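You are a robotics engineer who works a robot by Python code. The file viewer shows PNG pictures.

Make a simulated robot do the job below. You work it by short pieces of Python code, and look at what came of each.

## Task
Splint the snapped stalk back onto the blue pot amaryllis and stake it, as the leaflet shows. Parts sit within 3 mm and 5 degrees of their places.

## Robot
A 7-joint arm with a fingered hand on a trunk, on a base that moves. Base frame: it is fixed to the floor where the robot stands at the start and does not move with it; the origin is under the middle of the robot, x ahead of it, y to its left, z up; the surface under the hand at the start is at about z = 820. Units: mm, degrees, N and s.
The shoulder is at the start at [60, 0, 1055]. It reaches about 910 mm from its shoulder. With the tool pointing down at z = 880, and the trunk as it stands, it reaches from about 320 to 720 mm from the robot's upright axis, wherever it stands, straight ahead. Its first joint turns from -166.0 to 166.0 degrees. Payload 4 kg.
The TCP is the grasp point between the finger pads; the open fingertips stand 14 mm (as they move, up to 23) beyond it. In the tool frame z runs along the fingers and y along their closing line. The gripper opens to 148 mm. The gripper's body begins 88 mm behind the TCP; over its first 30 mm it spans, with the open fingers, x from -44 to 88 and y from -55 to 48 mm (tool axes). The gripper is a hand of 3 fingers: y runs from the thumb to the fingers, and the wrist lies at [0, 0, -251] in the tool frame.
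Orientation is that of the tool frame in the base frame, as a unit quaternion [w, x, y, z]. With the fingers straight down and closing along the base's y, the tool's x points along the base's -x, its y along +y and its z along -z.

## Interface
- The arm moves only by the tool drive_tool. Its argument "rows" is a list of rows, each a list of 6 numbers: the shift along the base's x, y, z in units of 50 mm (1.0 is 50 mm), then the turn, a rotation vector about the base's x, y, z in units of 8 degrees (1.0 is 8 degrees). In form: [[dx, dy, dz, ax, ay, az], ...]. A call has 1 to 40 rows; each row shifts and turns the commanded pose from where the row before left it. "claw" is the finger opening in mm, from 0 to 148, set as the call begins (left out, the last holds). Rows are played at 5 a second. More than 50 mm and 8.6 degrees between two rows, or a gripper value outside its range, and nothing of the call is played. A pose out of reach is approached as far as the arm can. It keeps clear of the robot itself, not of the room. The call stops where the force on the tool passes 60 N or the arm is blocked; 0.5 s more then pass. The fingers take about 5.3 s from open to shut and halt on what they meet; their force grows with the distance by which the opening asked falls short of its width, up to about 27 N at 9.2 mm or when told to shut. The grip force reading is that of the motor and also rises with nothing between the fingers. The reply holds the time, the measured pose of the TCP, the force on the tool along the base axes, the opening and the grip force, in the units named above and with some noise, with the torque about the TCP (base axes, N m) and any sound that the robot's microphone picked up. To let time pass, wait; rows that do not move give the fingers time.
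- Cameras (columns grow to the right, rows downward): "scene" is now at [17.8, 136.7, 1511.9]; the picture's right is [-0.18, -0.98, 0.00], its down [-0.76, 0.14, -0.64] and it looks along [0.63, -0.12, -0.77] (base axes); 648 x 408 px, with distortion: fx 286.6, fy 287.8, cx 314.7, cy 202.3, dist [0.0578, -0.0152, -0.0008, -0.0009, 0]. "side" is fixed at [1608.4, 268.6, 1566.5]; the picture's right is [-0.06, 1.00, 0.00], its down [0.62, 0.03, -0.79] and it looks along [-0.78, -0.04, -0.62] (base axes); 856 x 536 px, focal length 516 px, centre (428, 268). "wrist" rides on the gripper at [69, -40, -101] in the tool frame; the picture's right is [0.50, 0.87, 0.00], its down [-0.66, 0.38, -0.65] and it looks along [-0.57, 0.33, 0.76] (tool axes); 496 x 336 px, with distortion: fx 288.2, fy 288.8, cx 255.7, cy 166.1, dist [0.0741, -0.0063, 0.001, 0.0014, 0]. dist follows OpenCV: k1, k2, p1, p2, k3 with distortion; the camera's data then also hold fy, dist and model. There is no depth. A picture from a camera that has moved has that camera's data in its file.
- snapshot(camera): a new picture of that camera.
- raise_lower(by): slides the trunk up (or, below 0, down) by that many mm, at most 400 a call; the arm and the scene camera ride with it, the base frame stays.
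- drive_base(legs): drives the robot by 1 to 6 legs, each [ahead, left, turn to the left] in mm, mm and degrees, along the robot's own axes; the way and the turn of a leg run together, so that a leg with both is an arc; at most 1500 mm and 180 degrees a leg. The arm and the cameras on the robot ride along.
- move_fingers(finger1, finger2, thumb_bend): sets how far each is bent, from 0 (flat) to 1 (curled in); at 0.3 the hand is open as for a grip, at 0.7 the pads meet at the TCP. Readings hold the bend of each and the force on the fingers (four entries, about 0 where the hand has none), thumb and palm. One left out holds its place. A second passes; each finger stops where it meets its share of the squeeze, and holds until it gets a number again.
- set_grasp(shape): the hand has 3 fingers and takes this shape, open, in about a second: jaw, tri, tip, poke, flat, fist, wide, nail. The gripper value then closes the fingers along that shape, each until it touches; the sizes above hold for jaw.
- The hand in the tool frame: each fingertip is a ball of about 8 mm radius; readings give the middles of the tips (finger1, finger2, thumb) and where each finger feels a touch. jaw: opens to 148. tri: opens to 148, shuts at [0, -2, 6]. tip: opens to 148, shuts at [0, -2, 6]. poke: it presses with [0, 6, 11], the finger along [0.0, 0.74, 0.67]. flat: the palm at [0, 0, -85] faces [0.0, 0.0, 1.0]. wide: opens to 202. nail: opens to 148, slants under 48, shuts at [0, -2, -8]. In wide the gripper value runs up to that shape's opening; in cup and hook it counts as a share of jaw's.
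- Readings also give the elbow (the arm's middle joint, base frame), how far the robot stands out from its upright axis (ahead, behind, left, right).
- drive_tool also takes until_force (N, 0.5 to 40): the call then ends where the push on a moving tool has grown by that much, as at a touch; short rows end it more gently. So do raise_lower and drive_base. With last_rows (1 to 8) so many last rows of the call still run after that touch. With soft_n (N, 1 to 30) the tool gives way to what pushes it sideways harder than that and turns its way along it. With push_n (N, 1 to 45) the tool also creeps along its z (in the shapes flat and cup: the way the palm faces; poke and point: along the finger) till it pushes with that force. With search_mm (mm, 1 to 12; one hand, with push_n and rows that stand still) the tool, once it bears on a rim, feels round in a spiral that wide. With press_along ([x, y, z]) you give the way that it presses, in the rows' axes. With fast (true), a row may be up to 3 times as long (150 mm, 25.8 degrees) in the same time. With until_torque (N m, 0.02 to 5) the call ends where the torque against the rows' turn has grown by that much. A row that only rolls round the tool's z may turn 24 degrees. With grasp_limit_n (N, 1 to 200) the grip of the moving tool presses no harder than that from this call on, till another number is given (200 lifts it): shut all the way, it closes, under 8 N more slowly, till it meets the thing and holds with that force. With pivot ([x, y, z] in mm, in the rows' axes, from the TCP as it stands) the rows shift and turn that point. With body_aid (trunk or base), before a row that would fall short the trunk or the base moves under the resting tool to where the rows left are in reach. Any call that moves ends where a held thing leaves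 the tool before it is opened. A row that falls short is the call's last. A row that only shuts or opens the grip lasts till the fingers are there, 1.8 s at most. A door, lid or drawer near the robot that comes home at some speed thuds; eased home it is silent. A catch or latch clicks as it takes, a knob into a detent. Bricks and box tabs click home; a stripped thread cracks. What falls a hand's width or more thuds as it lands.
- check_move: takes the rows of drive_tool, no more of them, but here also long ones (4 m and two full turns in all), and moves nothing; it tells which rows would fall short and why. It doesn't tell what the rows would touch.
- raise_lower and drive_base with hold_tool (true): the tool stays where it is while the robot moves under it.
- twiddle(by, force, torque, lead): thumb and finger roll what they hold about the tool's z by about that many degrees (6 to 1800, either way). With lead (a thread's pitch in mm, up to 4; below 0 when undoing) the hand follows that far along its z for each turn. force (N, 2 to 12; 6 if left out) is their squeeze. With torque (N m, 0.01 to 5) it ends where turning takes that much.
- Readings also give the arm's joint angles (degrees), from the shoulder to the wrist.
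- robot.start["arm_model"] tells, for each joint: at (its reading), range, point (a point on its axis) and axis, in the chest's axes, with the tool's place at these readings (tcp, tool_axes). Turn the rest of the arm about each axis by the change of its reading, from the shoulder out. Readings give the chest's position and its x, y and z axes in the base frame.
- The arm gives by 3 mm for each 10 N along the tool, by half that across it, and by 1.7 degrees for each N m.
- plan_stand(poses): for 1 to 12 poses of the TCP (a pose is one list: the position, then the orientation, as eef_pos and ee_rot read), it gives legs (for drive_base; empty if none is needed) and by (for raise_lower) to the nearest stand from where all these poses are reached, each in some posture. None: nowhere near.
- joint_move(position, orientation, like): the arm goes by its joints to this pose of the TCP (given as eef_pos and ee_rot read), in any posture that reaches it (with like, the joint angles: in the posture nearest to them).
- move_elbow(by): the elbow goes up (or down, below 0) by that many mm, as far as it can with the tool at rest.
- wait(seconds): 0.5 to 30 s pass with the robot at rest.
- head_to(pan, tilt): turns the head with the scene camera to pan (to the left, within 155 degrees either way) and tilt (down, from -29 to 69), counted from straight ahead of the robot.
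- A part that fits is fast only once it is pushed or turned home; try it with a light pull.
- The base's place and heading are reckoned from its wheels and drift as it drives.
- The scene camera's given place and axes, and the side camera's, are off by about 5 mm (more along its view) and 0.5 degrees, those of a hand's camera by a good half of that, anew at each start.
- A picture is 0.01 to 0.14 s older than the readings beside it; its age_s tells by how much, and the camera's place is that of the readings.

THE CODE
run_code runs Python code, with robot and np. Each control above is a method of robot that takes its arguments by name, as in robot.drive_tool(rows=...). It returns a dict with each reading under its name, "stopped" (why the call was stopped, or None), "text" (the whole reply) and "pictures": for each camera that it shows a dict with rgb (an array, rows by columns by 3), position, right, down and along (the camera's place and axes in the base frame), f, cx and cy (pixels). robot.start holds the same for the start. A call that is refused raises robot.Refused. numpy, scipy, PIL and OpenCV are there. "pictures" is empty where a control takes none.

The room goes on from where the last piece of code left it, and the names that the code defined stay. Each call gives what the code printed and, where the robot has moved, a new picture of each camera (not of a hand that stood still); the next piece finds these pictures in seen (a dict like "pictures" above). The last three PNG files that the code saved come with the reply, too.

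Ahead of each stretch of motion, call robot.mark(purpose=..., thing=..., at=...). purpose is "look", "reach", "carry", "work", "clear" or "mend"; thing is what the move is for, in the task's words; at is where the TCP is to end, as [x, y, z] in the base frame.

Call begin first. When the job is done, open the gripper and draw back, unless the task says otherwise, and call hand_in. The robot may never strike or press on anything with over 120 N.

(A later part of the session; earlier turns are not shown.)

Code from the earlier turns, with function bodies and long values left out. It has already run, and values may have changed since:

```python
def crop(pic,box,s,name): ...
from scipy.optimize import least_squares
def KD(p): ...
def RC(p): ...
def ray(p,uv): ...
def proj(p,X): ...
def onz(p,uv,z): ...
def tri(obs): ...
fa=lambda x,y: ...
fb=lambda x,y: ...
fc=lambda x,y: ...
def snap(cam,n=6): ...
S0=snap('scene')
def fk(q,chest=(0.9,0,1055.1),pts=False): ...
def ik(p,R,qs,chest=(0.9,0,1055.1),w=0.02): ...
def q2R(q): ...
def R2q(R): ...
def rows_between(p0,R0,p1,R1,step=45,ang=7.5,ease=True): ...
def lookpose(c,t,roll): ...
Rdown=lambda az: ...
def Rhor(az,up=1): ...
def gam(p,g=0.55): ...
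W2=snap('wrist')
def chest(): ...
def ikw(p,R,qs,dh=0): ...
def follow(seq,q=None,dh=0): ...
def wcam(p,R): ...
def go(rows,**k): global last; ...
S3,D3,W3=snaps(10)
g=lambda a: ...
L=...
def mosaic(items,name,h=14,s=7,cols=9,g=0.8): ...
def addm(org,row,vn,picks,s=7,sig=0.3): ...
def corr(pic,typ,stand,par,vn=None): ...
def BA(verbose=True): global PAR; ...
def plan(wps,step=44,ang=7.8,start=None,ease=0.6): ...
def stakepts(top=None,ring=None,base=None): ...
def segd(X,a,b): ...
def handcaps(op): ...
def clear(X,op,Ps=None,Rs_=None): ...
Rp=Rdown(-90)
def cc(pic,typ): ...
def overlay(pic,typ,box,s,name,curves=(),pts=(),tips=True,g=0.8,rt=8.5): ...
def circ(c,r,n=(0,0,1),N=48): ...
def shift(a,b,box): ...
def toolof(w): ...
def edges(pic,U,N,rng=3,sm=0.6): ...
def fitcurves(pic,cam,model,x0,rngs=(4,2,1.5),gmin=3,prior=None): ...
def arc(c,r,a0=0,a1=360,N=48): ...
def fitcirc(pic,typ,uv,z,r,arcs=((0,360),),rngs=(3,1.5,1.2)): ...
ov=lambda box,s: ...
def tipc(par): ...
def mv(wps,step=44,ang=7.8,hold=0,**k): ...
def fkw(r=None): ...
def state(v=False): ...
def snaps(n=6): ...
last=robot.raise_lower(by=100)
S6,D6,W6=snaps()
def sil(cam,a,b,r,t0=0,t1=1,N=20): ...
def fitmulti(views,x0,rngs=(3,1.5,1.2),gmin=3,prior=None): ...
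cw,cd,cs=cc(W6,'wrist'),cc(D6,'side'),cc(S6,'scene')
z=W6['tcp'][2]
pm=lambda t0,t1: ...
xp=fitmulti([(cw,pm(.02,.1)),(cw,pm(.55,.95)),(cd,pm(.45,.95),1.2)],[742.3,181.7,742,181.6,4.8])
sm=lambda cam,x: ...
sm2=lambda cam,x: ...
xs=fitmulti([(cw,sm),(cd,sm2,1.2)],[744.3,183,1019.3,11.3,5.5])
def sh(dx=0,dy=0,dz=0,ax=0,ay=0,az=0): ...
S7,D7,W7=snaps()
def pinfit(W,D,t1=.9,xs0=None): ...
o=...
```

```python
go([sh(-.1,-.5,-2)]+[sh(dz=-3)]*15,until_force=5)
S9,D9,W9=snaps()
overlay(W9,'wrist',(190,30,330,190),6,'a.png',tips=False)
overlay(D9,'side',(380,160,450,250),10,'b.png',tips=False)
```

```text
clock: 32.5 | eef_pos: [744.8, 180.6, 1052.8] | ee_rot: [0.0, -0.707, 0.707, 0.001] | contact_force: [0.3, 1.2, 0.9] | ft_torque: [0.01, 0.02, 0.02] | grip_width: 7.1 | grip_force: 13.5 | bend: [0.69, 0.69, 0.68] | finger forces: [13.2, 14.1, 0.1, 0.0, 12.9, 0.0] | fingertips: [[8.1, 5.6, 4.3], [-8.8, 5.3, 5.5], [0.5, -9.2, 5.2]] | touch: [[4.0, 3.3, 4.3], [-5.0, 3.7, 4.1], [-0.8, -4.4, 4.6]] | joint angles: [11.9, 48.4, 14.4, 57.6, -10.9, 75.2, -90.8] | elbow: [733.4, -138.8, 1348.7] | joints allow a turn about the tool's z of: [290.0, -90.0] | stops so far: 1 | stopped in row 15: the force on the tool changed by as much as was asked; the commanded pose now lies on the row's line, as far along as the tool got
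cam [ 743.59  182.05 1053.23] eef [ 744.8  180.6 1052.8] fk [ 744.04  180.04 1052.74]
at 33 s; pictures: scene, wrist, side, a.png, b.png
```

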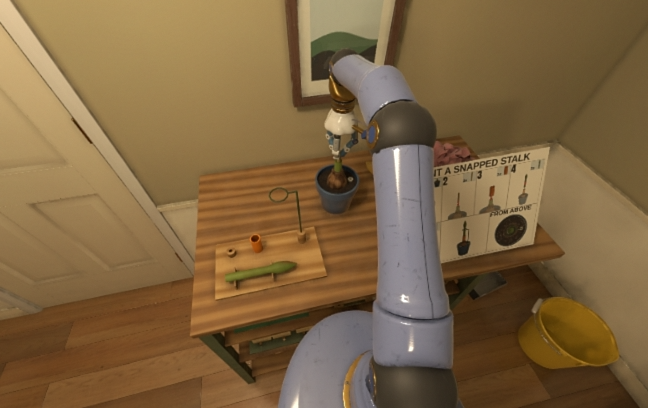

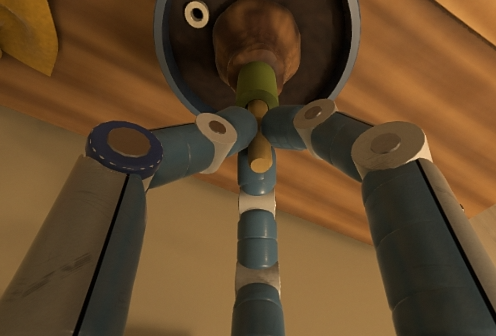

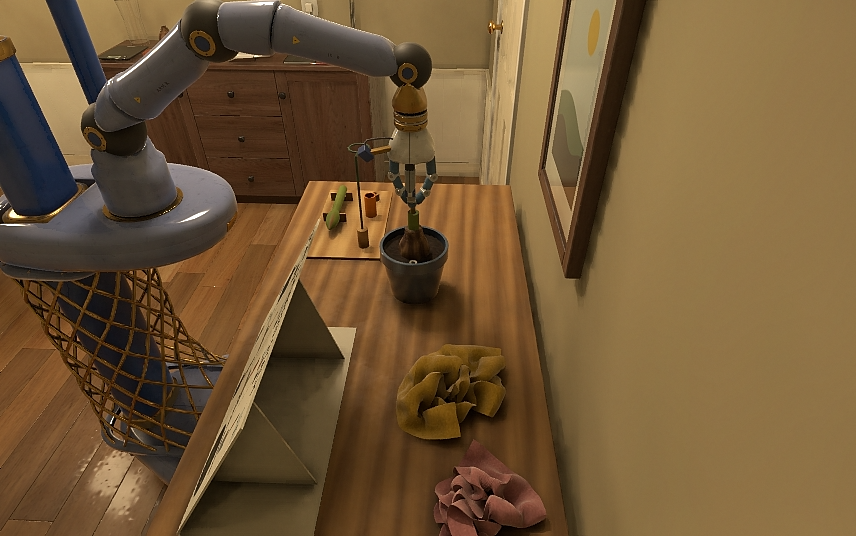

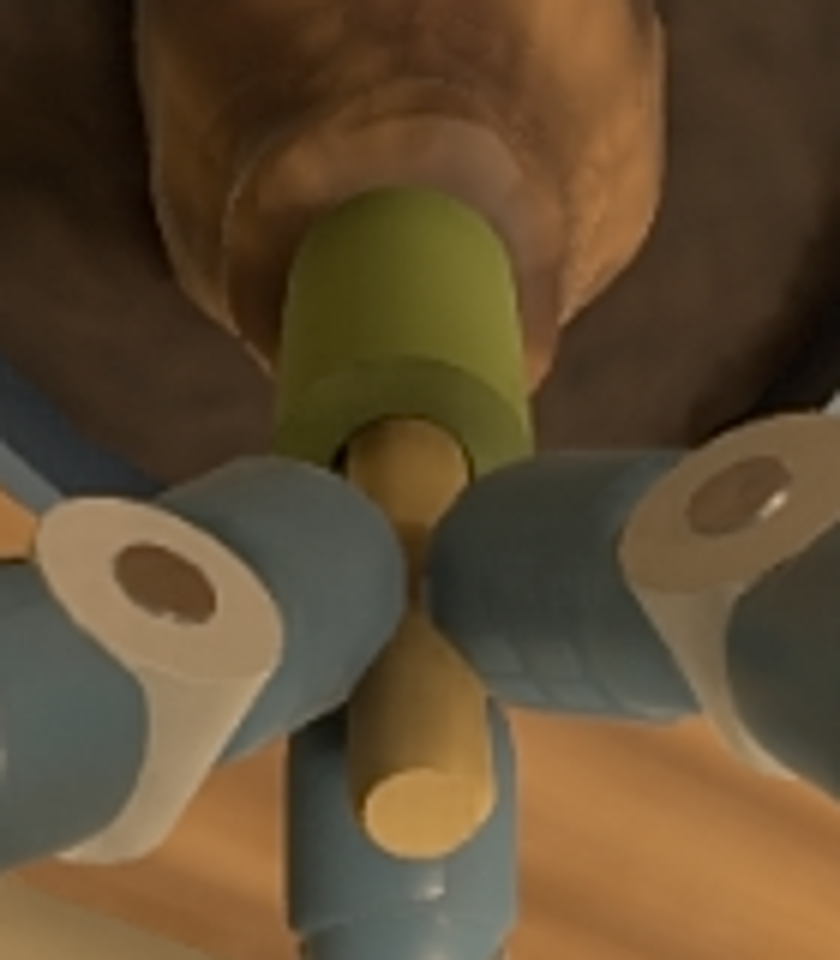

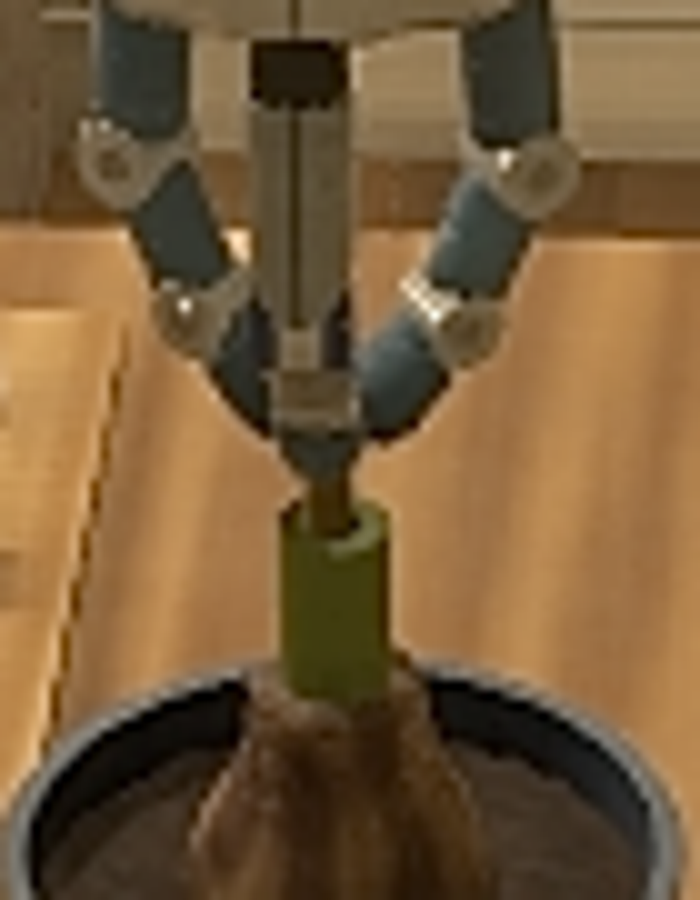

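```python
PIN_TCP=W9['tcp'].copy()
robot.mark(purpose="clear",thing="splint pin",at=[744,181,1100])
go([sh(),sh()],claw=34)
robot.mark(purpose="reach",thing="splint sleeve",at=[456,46,881])
wp=[([742,181,1100],Rp),([630,180,1125],Rp),([440,125,1060],Rp),([432,70,975],Rp),([455,46.5,920],Rp)]
rows=plan(wp);print(clear(stakepts(),55),clear(np.array([[744,182,1065.]]),40))
ck=robot.check_move(rows=rows)['text'];print(ck)
if ck.startswith('every') and last['grip_width']>25: mv(wp,claw=50)
S10,D10,W10=snaps()
cv_=[circ(L['sleeve'],15),circ(L['sleeve'],12.5)]
overlay(W10,'wrist',(150,30,370,210),6,'a.png',cv_)
overlay(D10,'side',(340,160,450,250),10,'b.png',cv_)
```

```text
clock: 34.1 | eef_pos: [743.2, 181.1, 1051.2] | ee_rot: [-0.001, -0.707, 0.707, 0.0] | contact_force: [-0.4, 0.7, 0.8] | mean force: [0.13, 0.47, 0.66] | ft_torque: [0.01, 0.01, 0.03] | grip_width: 33.3 | grip_force: 0.0 | bend: [0.61, 0.61, 0.61] | finger forces: [0.0, 0.0, 0.0, 0.1, 0.0, 0.1] | fingertips: [[21.2, 12.4, 5.7], [-22.1, 11.8, 4.9], [0.0, -24.8, 5.8]] | joint angles: [12.0, 48.3, 14.4, 57.9, -10.9, 75.1, -90.8] | elbow: [732.1, -140.0, 1350.4] | joints allow a turn about the tool's z of: [290.0, -90.0] | stops so far: 1
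[138. 144. 146. 127. 107.  93.  79.  74.  81.  71.  61.  44.  35.  35.  20.  12.] [ 24.  20.  32.  39.  70.  98. 132. 171. 204. 231. 244. 251. 263. 274. 269. 263.]
every row is in reach
fingertips at the last pose, as now bent (base frame): [[443.0, 26.0, 915.0], [443.0, 69.0, 915.0], [480.0, 48.0, 915.0]]
clock: 37.6 | eef_pos: [455.5, 44.7, 919.5] | ee_rot: [0.0, -0.707, 0.707, 0.001] | contact_force: [0.2, -0.3, 0.0] | ft_torque: [-0.02, -0.03, -0.02] | grip_width: 50.0 | grip_force: 0.0 | bend: [0.57, 0.56, 0.56] | finger forces: [0.0, 0.0, 0.0, 0.0, 0.1, 0.0] | fingertips: [[29.0, 15.7, 6.7], [-28.5, 16.4, 5.5], [-0.1, -32.7, 5.7]] | joint angles: [-17.1, 43.6, 14.6, 93.1, -14.0, 45.0, -53.5] | elbow: [602.8, -165.9, 1375.2] | joints allow a turn about the tool's z of: [280.0, -150.0] | stops so far: 1
   at [455.08  44.69 920.22] err [ 0.08 -1.81  0.22] [ 0.03  0.11 -0.06]
cam [454.38  45.38 920.94] eef [455.5  44.7 919.5] fk [455.35  44.   920.22]
at 38 s; pictures: scene, wrist, side, a.png, b.png
```

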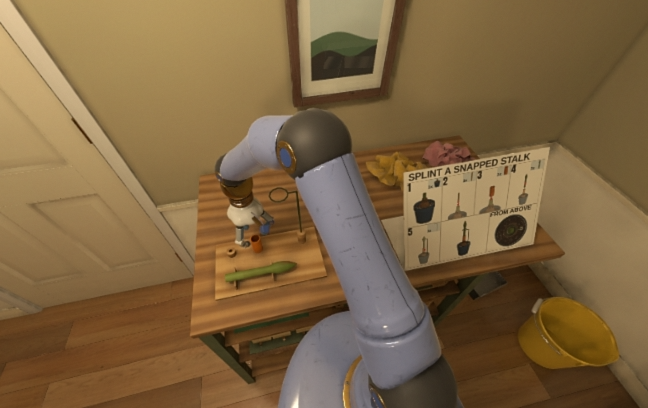

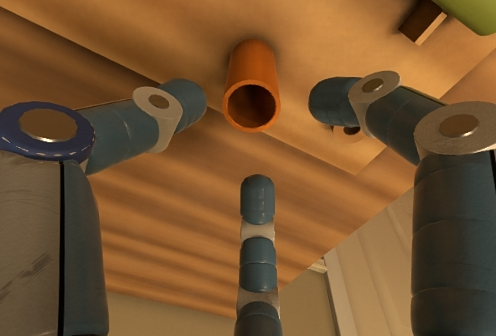

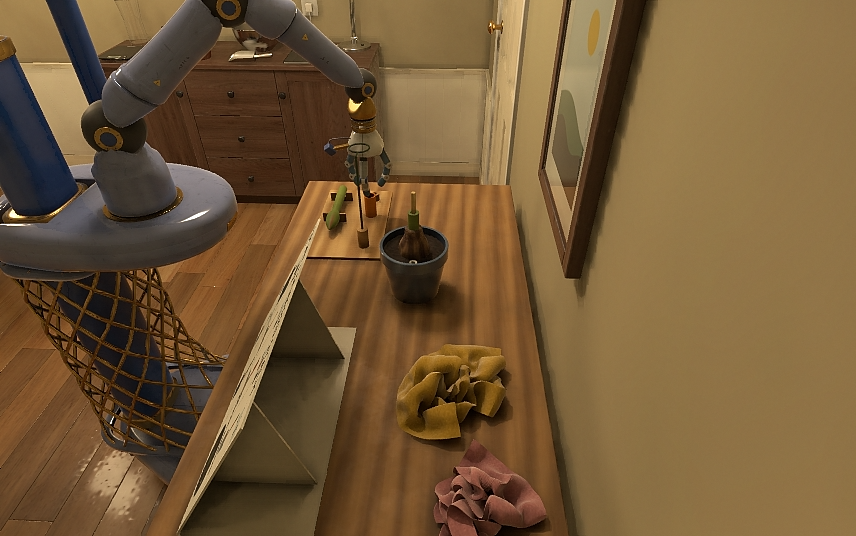

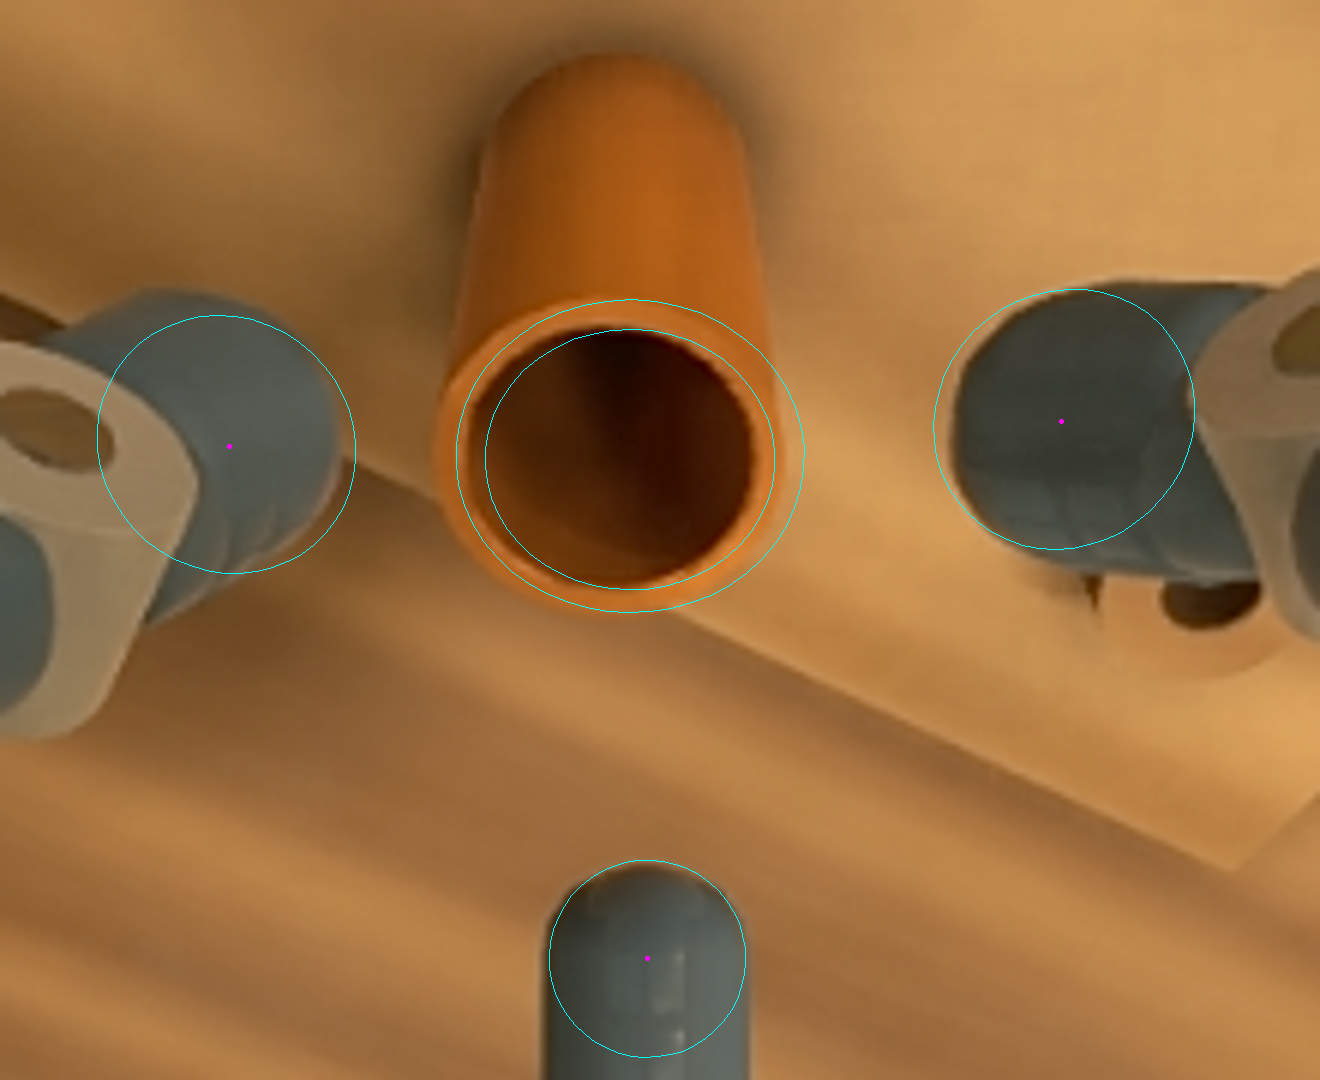

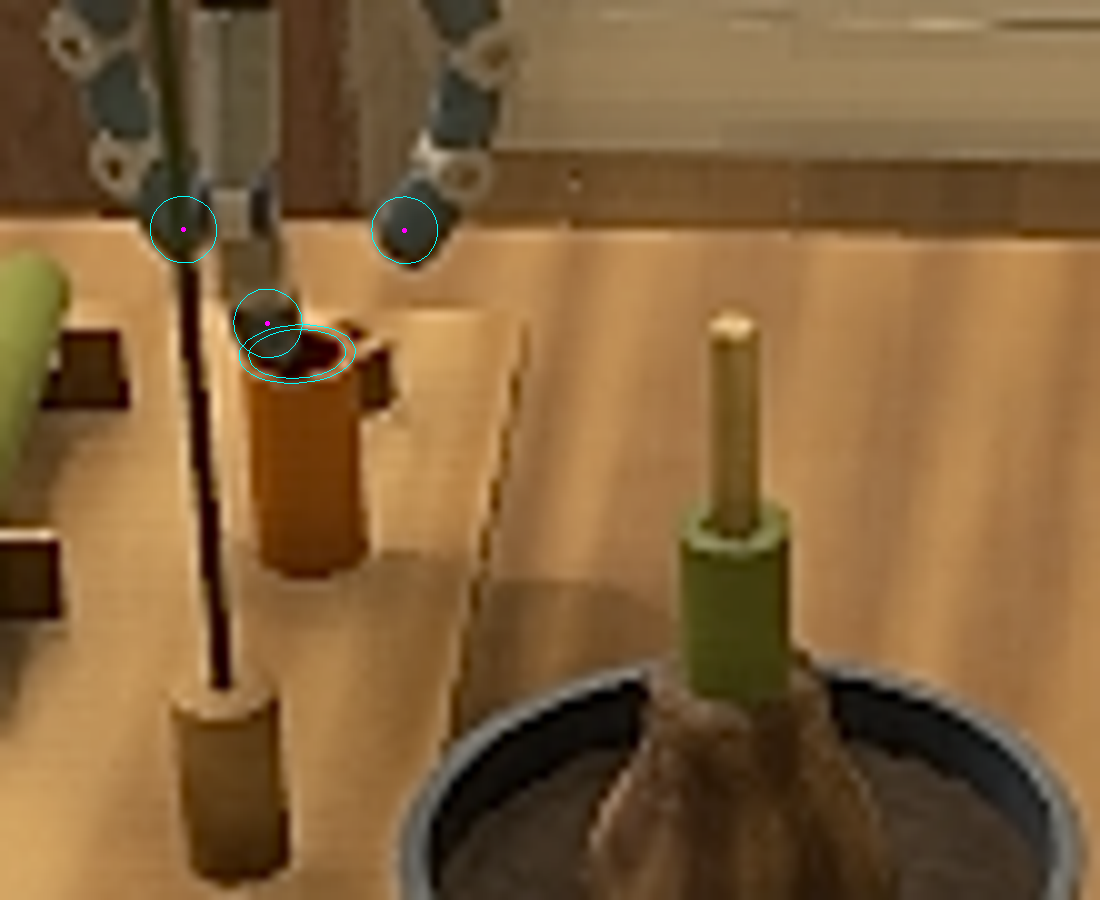

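```python
go([sh(1,.5,-9),sh(1.1,.6,-13),sh(dz=-11),sh(dz=-6)],claw=42)
go([sh(),sh()],claw=0,grasp_limit_n=10)
S11,D11,W11=snaps()
t=W11['tcp']
overlay(W11,'wrist',(150,30,370,210),6,'a.png',[circ(t+[0,0,6],15),circ(t+[0,0,6],12.5),circ(t-[0,0,54],15)])
overlay(D11,'side',(335,160,405,250),10,'b.png',cv_)
```

```text
clock: 38.7 | eef_pos: [457.1, 47.1, 882.5] | ee_rot: [-0.001, -0.707, 0.707, 0.0] | contact_force: [0.2, 1.0, 0.1] | ft_torque: [-0.02, -0.02, -0.02] | grip_width: 41.4 | grip_force: 0.1 | bend: [0.59, 0.59, 0.58] | finger forces: [0.0, 0.1, 0.0, 0.0, 0.0, 0.0] | fingertips: [[24.2, 14.2, 5.4], [-25.0, 13.5, 5.6], [-0.1, -28.8, 6.0]] | joint angles: [-17.6, 48.1, 13.6, 92.5, -15.1, 41.3, -53.1] | elbow: [594.6, -147.2, 1354.4] | joints allow a turn about the tool's z of: [280.0, -150.0] | stops so far: 1
clock: 40.1 | eef_pos: [457.2, 46.8, 882.8] | ee_rot: [-0.001, -0.707, 0.707, 0.0] | contact_force: [0.6, -0.7, -0.1] | mean force: [-0.04, -0.02, -0.13] | ft_torque: [0.03, 0.0, 0.02] | grip_width: 28.1 | grip_force: 9.9 | bend: [0.64, 0.64, 0.61] | finger forces: [8.1, 8.4, 0.1, 0.0, 8.5, 0.0] | fingertips: [[17.3, 10.7, 5.2], [-16.1, 8.7, 6.5], [-0.8, -22.9, 4.8]] | touch: [[12.9, 6.2, 4.3], [-12.2, 5.7, 6.2], [0.7, -16.9, 5.0]] | joint angles: [-17.6, 48.0, 13.6, 92.6, -15.1, 41.2, -53.1] | elbow: [593.9, -148.6, 1356.0] | joints allow a turn about the tool's z of: [280.0, -150.0] | stops so far: 1
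cam [456.4   47.85 881.62] eef [457.2  46.8 882.8] fk [456.74  46.14 882.78]
at 40 s; pictures: scene, wrist, side, a.png, b.png
```

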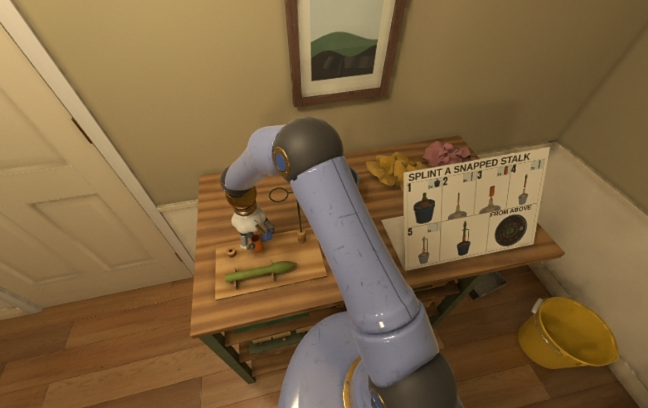

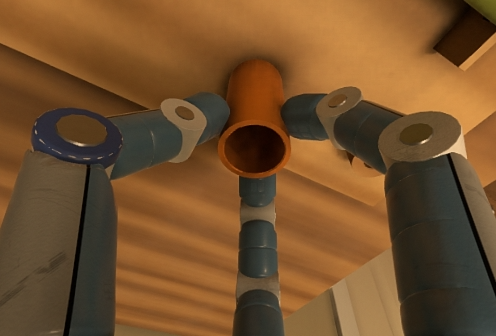

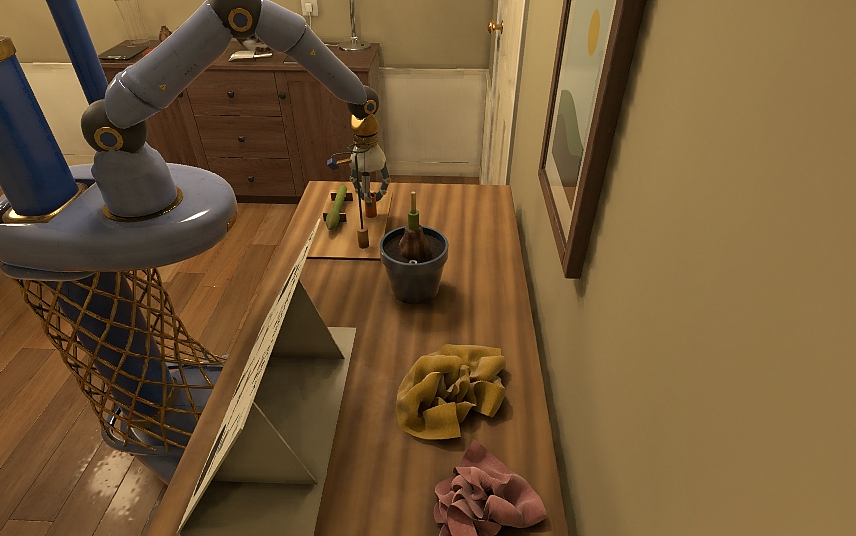

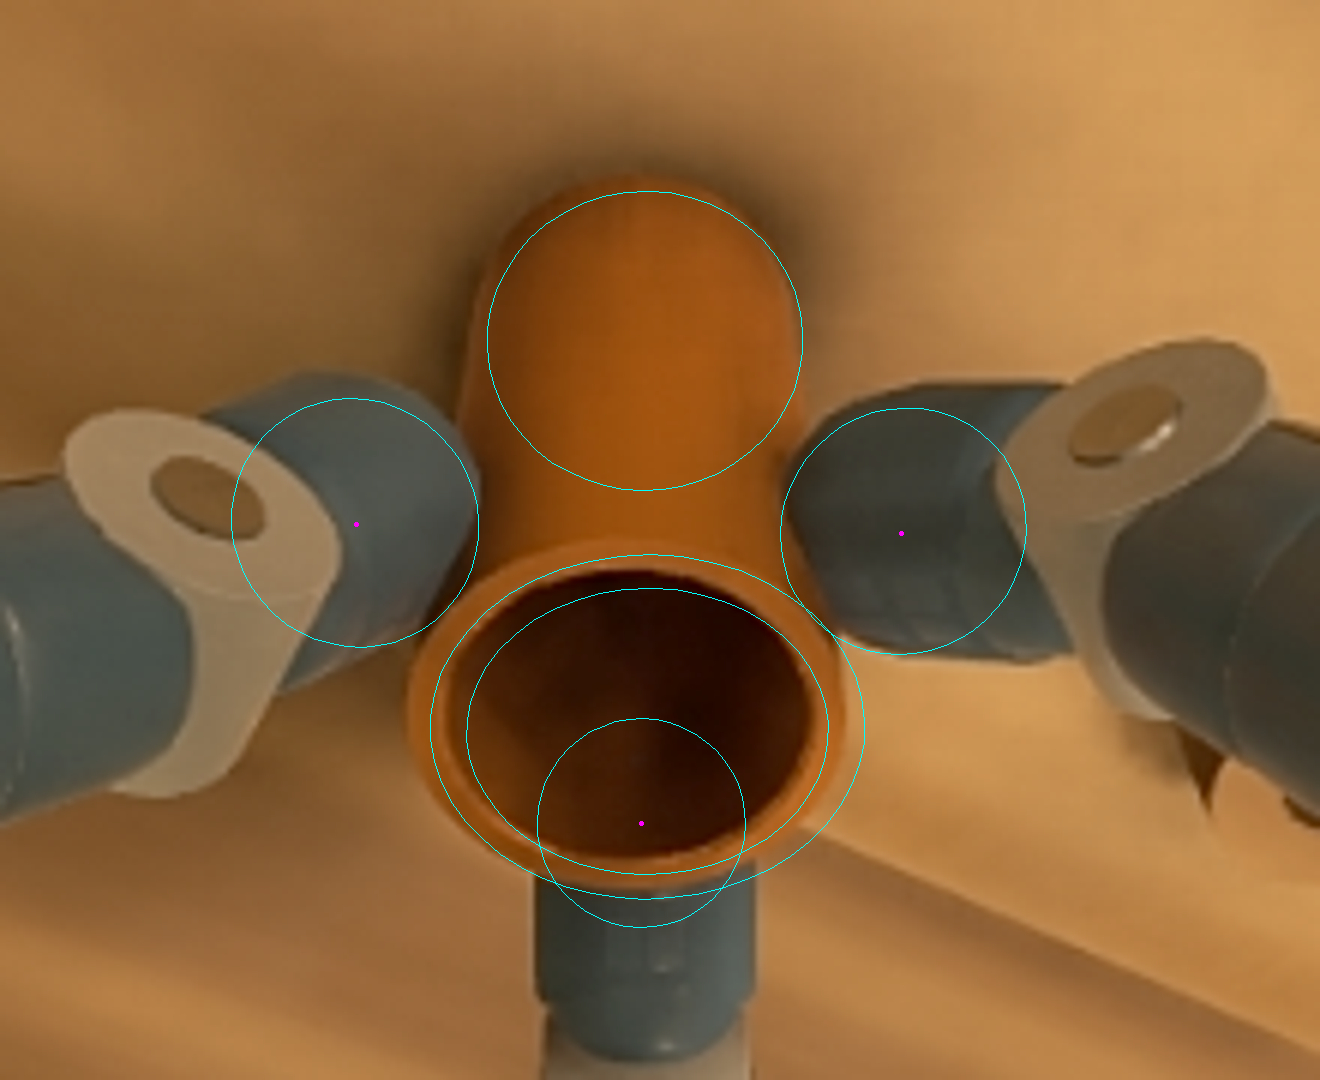

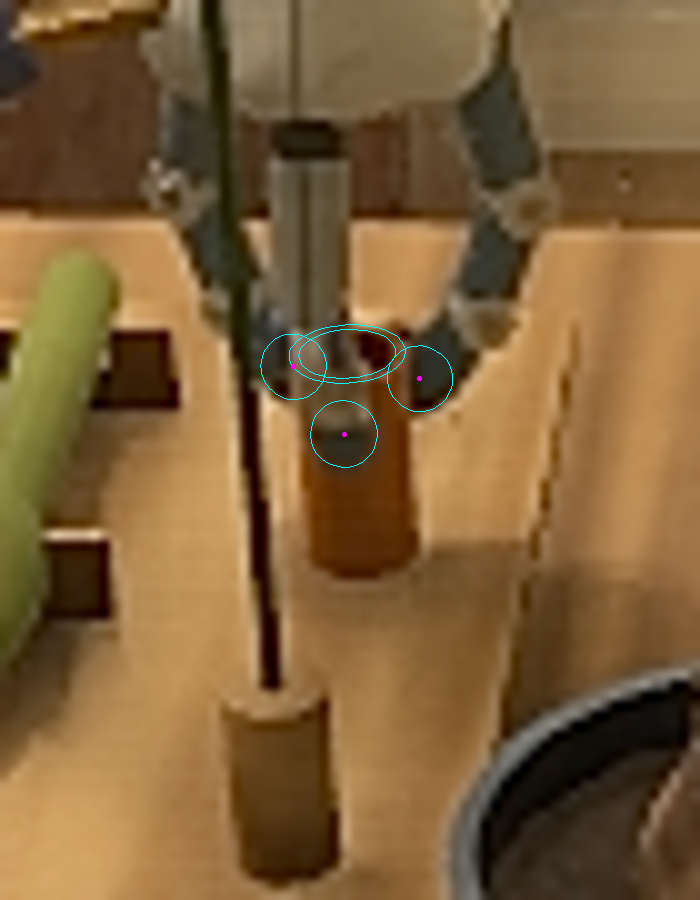

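```python
robot.mark(purpose="carry",thing="splint sleeve",at=[743,182,1040])
wp=[([454,48,915],Rp),([432,75,980],Rp),([445,125,1075],Rp),([630,176,1140],Rp),([730,182,1142],Rp),([743,182.2,1130],Rp)]
rows=plan(wp);print(clear(stakepts(),30),plan.P[-4:])
rows+= [sh(dz=-8),sh(dz=-11),sh(dz=-12),sh(dz=-10),sh(dz=-6),sh()]
ck=robot.check_move(rows=rows)['text'];print(ck)
if ck.startswith('every'): go(rows)
S12,D12,W12=snaps();t=W12['tcp'];ST=np.array([744.3,182.3,1019.8])
cv_=[circ(t+[1.4,0,5],15),circ(t+[1.2,0,-55],15),circ(ST,11.3),circ(ST-[0,0,35],11.3)]
overlay(W12,'wrist',(170,20,350,190),6,'a.png',cv_,tips=False)
overlay(D12,'side',(380,160,450,250),10,'b.png',cv_,tips=False)
```

```text
[ 19.  14.  22.  41.  37.  54.  69.  78.  84.  85.  96. 114. 129. 150. 168. 171.] [[ 662.54  178.67 1140.99]
 [ 702.92  181.06 1141.79]
 [ 731.15  182.02 1141.86]
 [ 743.    182.2  1130.  ]]
every row is in reach
fingertips at the last pose, as now bent (base frame): [[734.0, 167.0, 1077.0], [735.0, 200.0, 1077.0], [766.0, 184.0, 1077.0]]
clock: 44.6 | eef_pos: [743.6, 183.2, 1081.4] | ee_rot: [0.003, -0.706, 0.708, 0.003] | contact_force: [0.0, 0.6, 0.1] | ft_torque: [0.0, 0.05, 0.01] | grip_width: 28.0 | grip_force: 9.7 | bend: [0.64, 0.65, 0.61] | finger forces: [8.4, 8.1, 0.0, 0.1, 9.4, 0.1] | fingertips: [[16.9, 9.9, 6.4], [-16.1, 8.7, 6.5], [-0.2, -22.2, 5.8]] | touch: [[14.3, 5.9, 5.9], [-11.6, 6.0, 5.8], [1.2, -17.1, 4.9]] | joint angles: [11.5, 47.9, 14.7, 53.4, -11.0, 79.5, -90.9] | elbow: [731.3, -140.2, 1352.6] | joints allow a turn about the tool's z of: [280.0, -90.0] | stops so far: 1
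cam [ 743.54  184.3  1081.55] eef [ 743.6  183.2 1081.4] fk [ 743.43  183.29 1081.51]
at 45 s; pictures: scene, wrist, side, a.png, b.png
```

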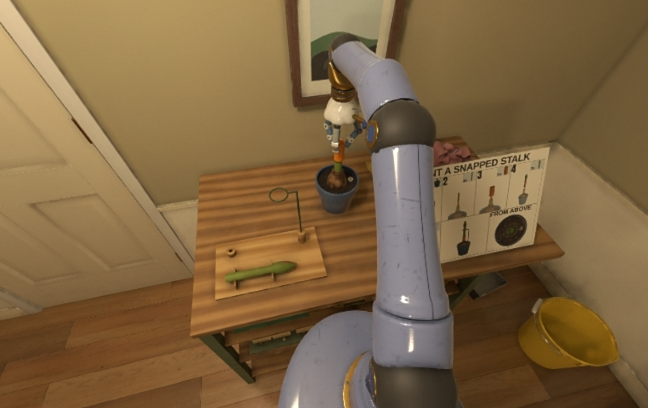

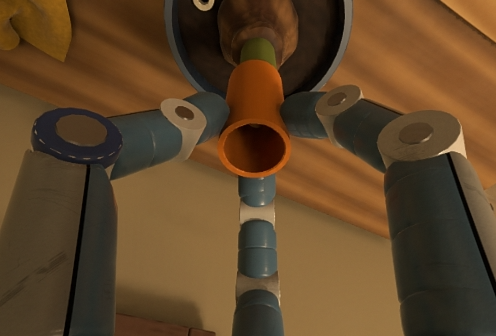

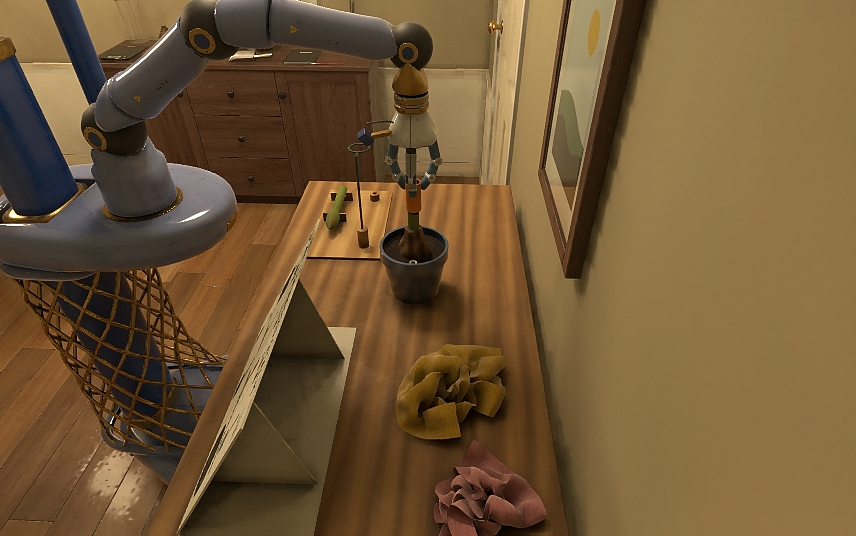

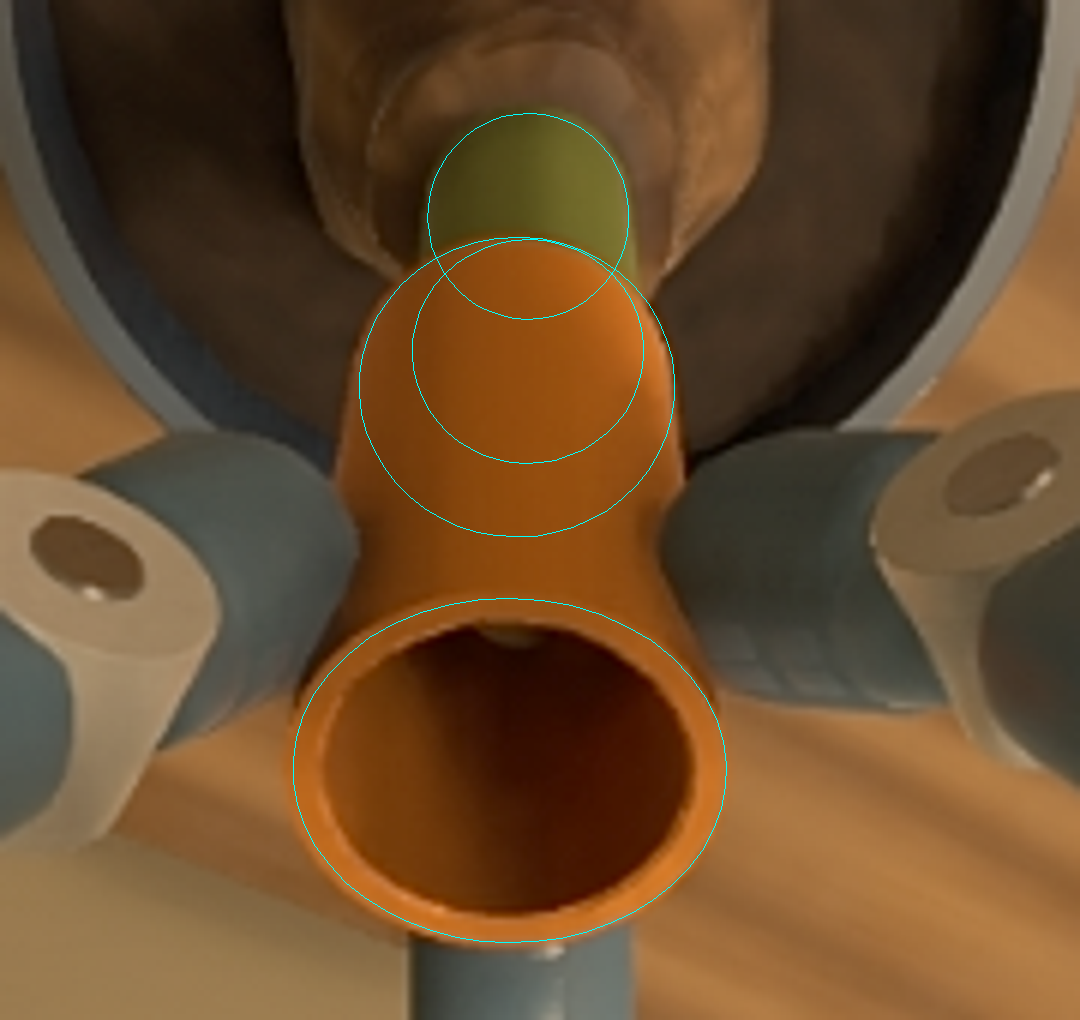

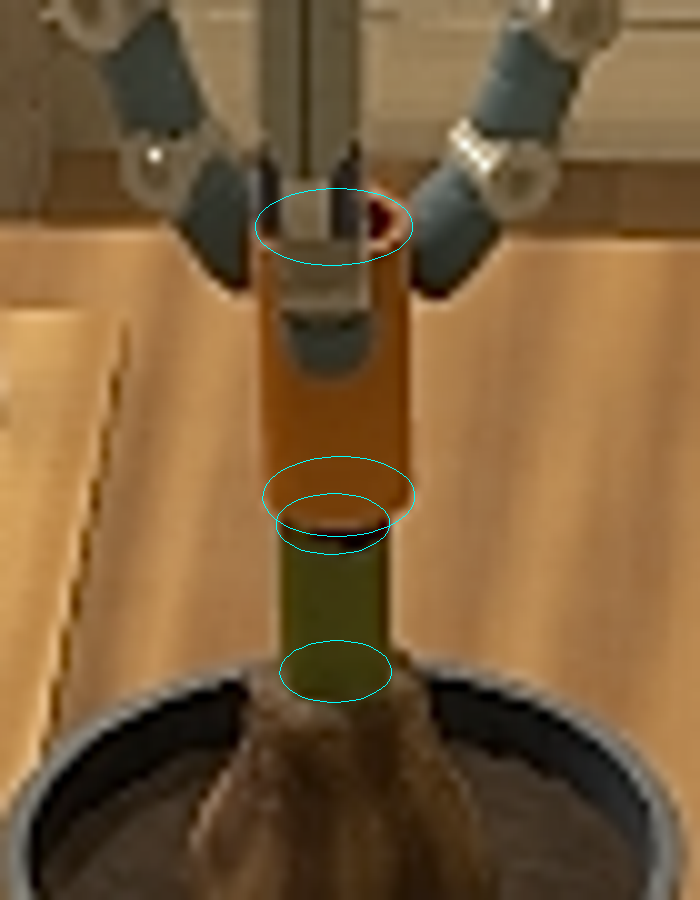

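```python
go([sh(-.5,-1.0,-2)]+[sh(dz=-3)]*16,until_force=5)
S13,D13,W13=snaps();t=W13['tcp']
cv_=[circ(t+[1.4,0,5],15),circ(t+[1.2,0,-55],15),circ(ST,11.3),circ(ST-[0,0,35],11.3)]
overlay(W13,'wrist',(170,20,350,200),5,'a.png',cv_,tips=False)
overlay(D13,'side',(380,160,450,250),10,'b.png',cv_,tips=False)
```

```text
clock: 48.7 | eef_pos: [743.3, 184.5, 1037.1] | ee_rot: [0.003, -0.706, 0.708, 0.003] | contact_force: [-0.1, 0.3, 2.4] | ft_torque: [-0.04, 0.02, 0.0] | grip_width: 28.9 | grip_force: 9.5 | bend: [0.64, 0.65, 0.61] | finger forces: [9.1, 8.7, 0.1, 0.0, 10.5, 0.1] | fingertips: [[17.1, 8.5, 5.2], [-16.1, 8.7, 6.5], [-0.5, -22.5, 5.3]] | touch: [[12.5, 6.7, 5.0], [-12.2, 5.1, 5.5], [1.8, -16.8, 5.3]] | joint angles: [11.9, 49.1, 14.5, 58.9, -11.4, 72.8, -90.4] | elbow: [735.5, -137.2, 1347.8] | joints allow a turn about the tool's z of: [290.0, -90.0] | stops so far: 1 | stopped in row 17: the force on the tool changed by as much as was asked; the commanded pose now lies on the row's line, as far along as the tool got
cam [ 741.87  183.8  1039.17] eef [ 743.3  184.5 1037.1] fk [ 743.33  182.62 1038.54]
at 49 s; pictures: scene, wrist, side, a.png, b.png
```

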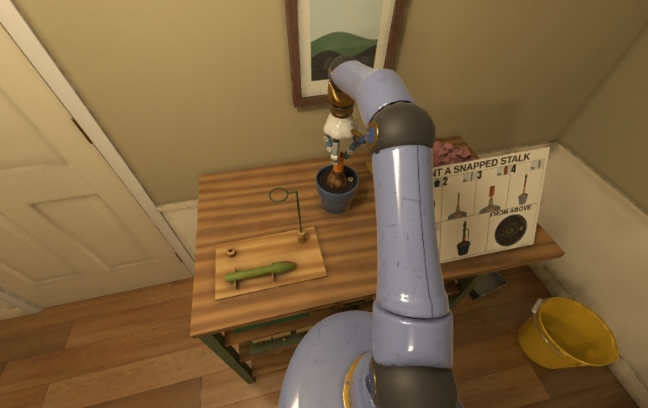

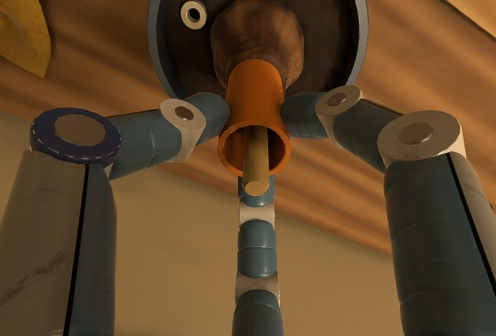

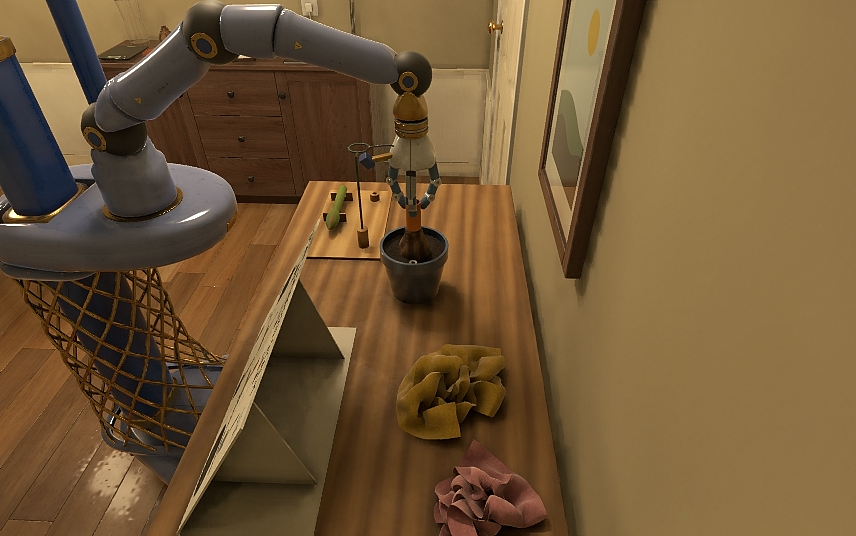

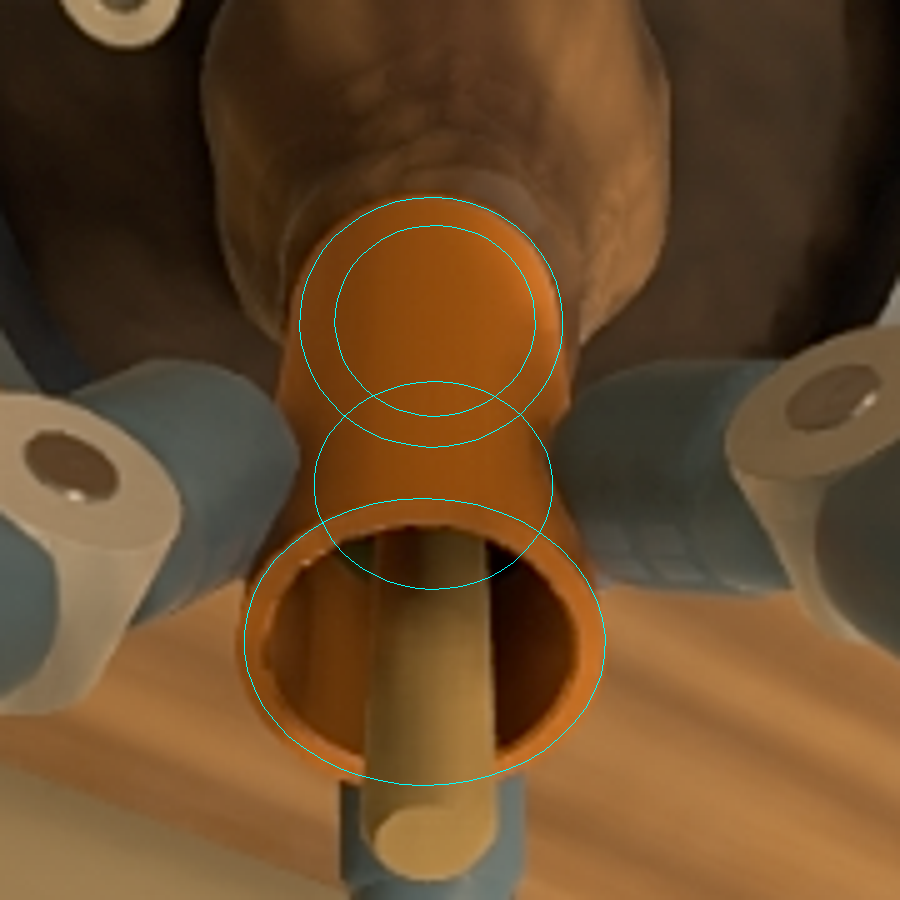

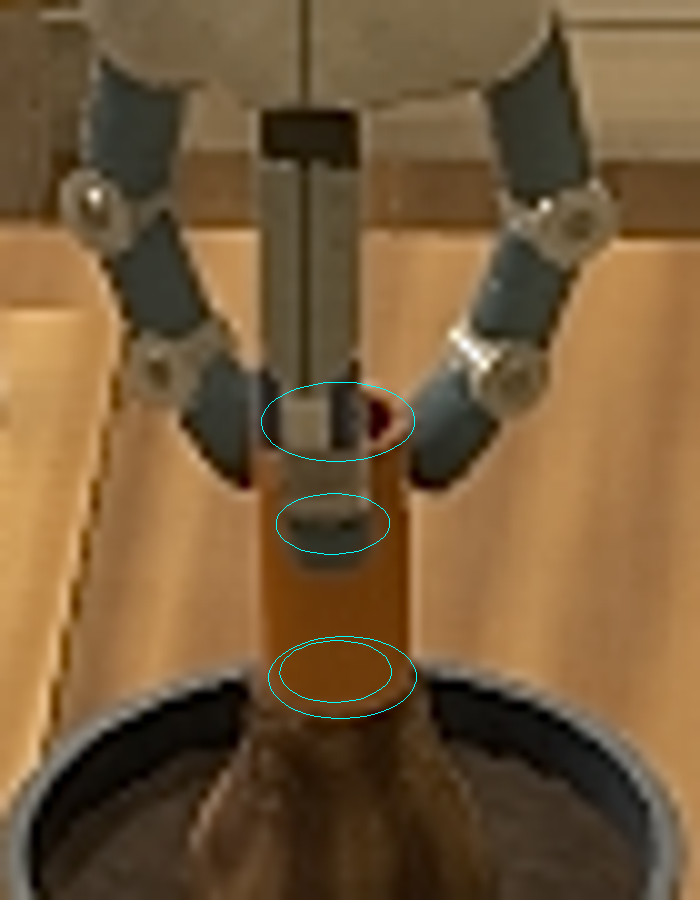

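```python
c2=corr(W2,'wrist',2,PAR,'W2');c3=corr(S3,'scene',2,PAR,'S3');cd=cc(D3,'side');c0=corr(S0,'scene',0,PAR,'S0')
f2=ov((40,0),4);f3=ov((200,120),8);fD=ov((315,135),7)
m=lambda cam,x:sil(cam,[402,x[0],x[1]],[478,x[2],x[3]],x[4])
xk=fitmulti([(c2,m),(c3,m,1.5),(cd,m,1.5),(c0,m,1.5)],[-44,851,-43.5,851,11])
print('end',onz(c2,f2(1366,362),851),onz(c3,f3(126,1130),851),tri([(c0,fa(679,992)),(c3,f3(126,1130))]))
for a,b in [((1362,270),(214,1187)),((1268,385),(214,1042)),((1153,145),(545,1120)),((1068,272),(538,985))]:
    print(tri([(c2,f2(*a)),(c3,f3(*b))]))
cv_=[circ([x,-44,851],11,(1,0,0)) for x in (363,400,440,480)]+[circ([520,-43.3,851],17,(1,0,0))]
overlay(W2,'wrist',(260,10,410,120),8,'a.png',cv_,tips=False)
pc,Rc=state()
for azs in ([0,30,45,60],[20,45,60,70]):
  print()
  q=follow([(pc,Rc),([744,182,1110],Rp),([600,-60,1130],Rdown(-45)),([445,-44,950],Rdown(0)),([445,-44,857],Rdown(0)),([445,-60,960],Rdown(0)),([620,-70,1180],Rhor(azs[0])),([744,182,1180],Rhor(azs[1])),([744,182,1105],Rhor(azs[1])),([744,182,1105],Rhor(azs[2])),([744,182,1105],Rhor(azs[3]))])
```

```text
fit [-44.34 853.32 -44.44 852.28  10.85] [(0.17, np.float64(0.88)), (0.3, np.float64(0.95)), (0.34, np.float64(0.82)), (0.26, np.float64(1.0))]
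end [359.1  -44.25 851.  ] [360.77 -44.83 851.  ] (array([361.54, -46.  , 853.23]), array([0.25, 0.25]))
(array([388.67, -72.14, 851.31]), array([0.85, 0.85]))
(array([388.05, -17.43, 850.49]), array([0.38, 0.38]))
(array([492.53, -72.  , 853.23]), array([0.5, 0.5]))
(array([493.97, -19.18, 852.42]), array([1.25, 1.25]))

[ 744  182 1110] [ 0.  0. -1.] [ 11.  48.  15.  49. -11.  85. -91.] 0.0
[ 600  -60 1130] [ 0.  0. -1.] [  14.    3.   29.  113.   -2.   64. -121.] 0.0
[445 -44 950] [ 0.  0. -1.] [  -8.   34.   33.  110.  -27.   43. -126.] 0.0
[445 -44 857] [ 0.  0. -1.] [ -14.   45.   25.  110.  -34.   32. -119.] 0.0
[445 -60 960] [ 0.  0. -1.] [  -8.   32.   34.  113.  -25.   43. -125.] 0.0
[ 620  -70 1180] [1. 0. 0.] [ -44.   36.   -1.  105.  -55.  115. -122.] 0.0
[ 744  182 1180] [0.87 0.5  0.  ] [ -26.   40.   -9.   97.  -95.   77. -132.] 0.0
[ 744  182 1105] [0.87 0.5  0.  ] [ -26.   49.   -9.   96.  -96.   78. -124.] 0.0
[ 744  182 1105] [0.71 0.71 0.  ] [ -25.   43.  -11.  111. -114.   72. -111.] 0.0
[ 744  182 1105] [0.5  0.87 0.  ] [ -22.   39.  -13.  122. -137.   70.  -97.] 0.0

[ 744  182 1110] [ 0.  0. -1.] [ 11.  48.  15.  49. -11.  85. -91.] 0.0
[ 600  -60 1130] [ 0.  0. -1.] [  14.    3.   29.  113.   -2.   64. -121.] 0.0
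[445 -44 950] [ 0.  0. -1.] [  -8.   34.   33.  110.  -27.   43. -126.] 0.0
[445 -44 857] [ 0.  0. -1.] [ -14.   45.   25.  110.  -34.   32. -119.] 0.0
[445 -60 960] [ 0.  0. -1.] [  -8.   32.   34.  113.  -25.   43. -125.] 0.0
[ 620  -70 1180] [0.94 0.34 0.  ] [ -36.   29.   17.  121.  -68.  112. -115.] 0.0
[ 744  182 1180] [0.71 0.71 0.  ] [ -13.   32.    4.  112. -116.   74. -123.] 0.0
[ 744  182 1105] [0.71 0.71 0.  ] [ -14.   43.    3.  111. -118.   79. -114.] 0.0
[ 744  182 1105] [0.5  0.87 0.  ] [ -10.   38.    1.  122. -139.   75. -103.] 0.0
[ 744  182 1105] [0.34 0.94 0.  ] [  -6.   36.   -1.  127. -156.   74.  -96.] 0.0
at 49 s; pictures: a.png
```

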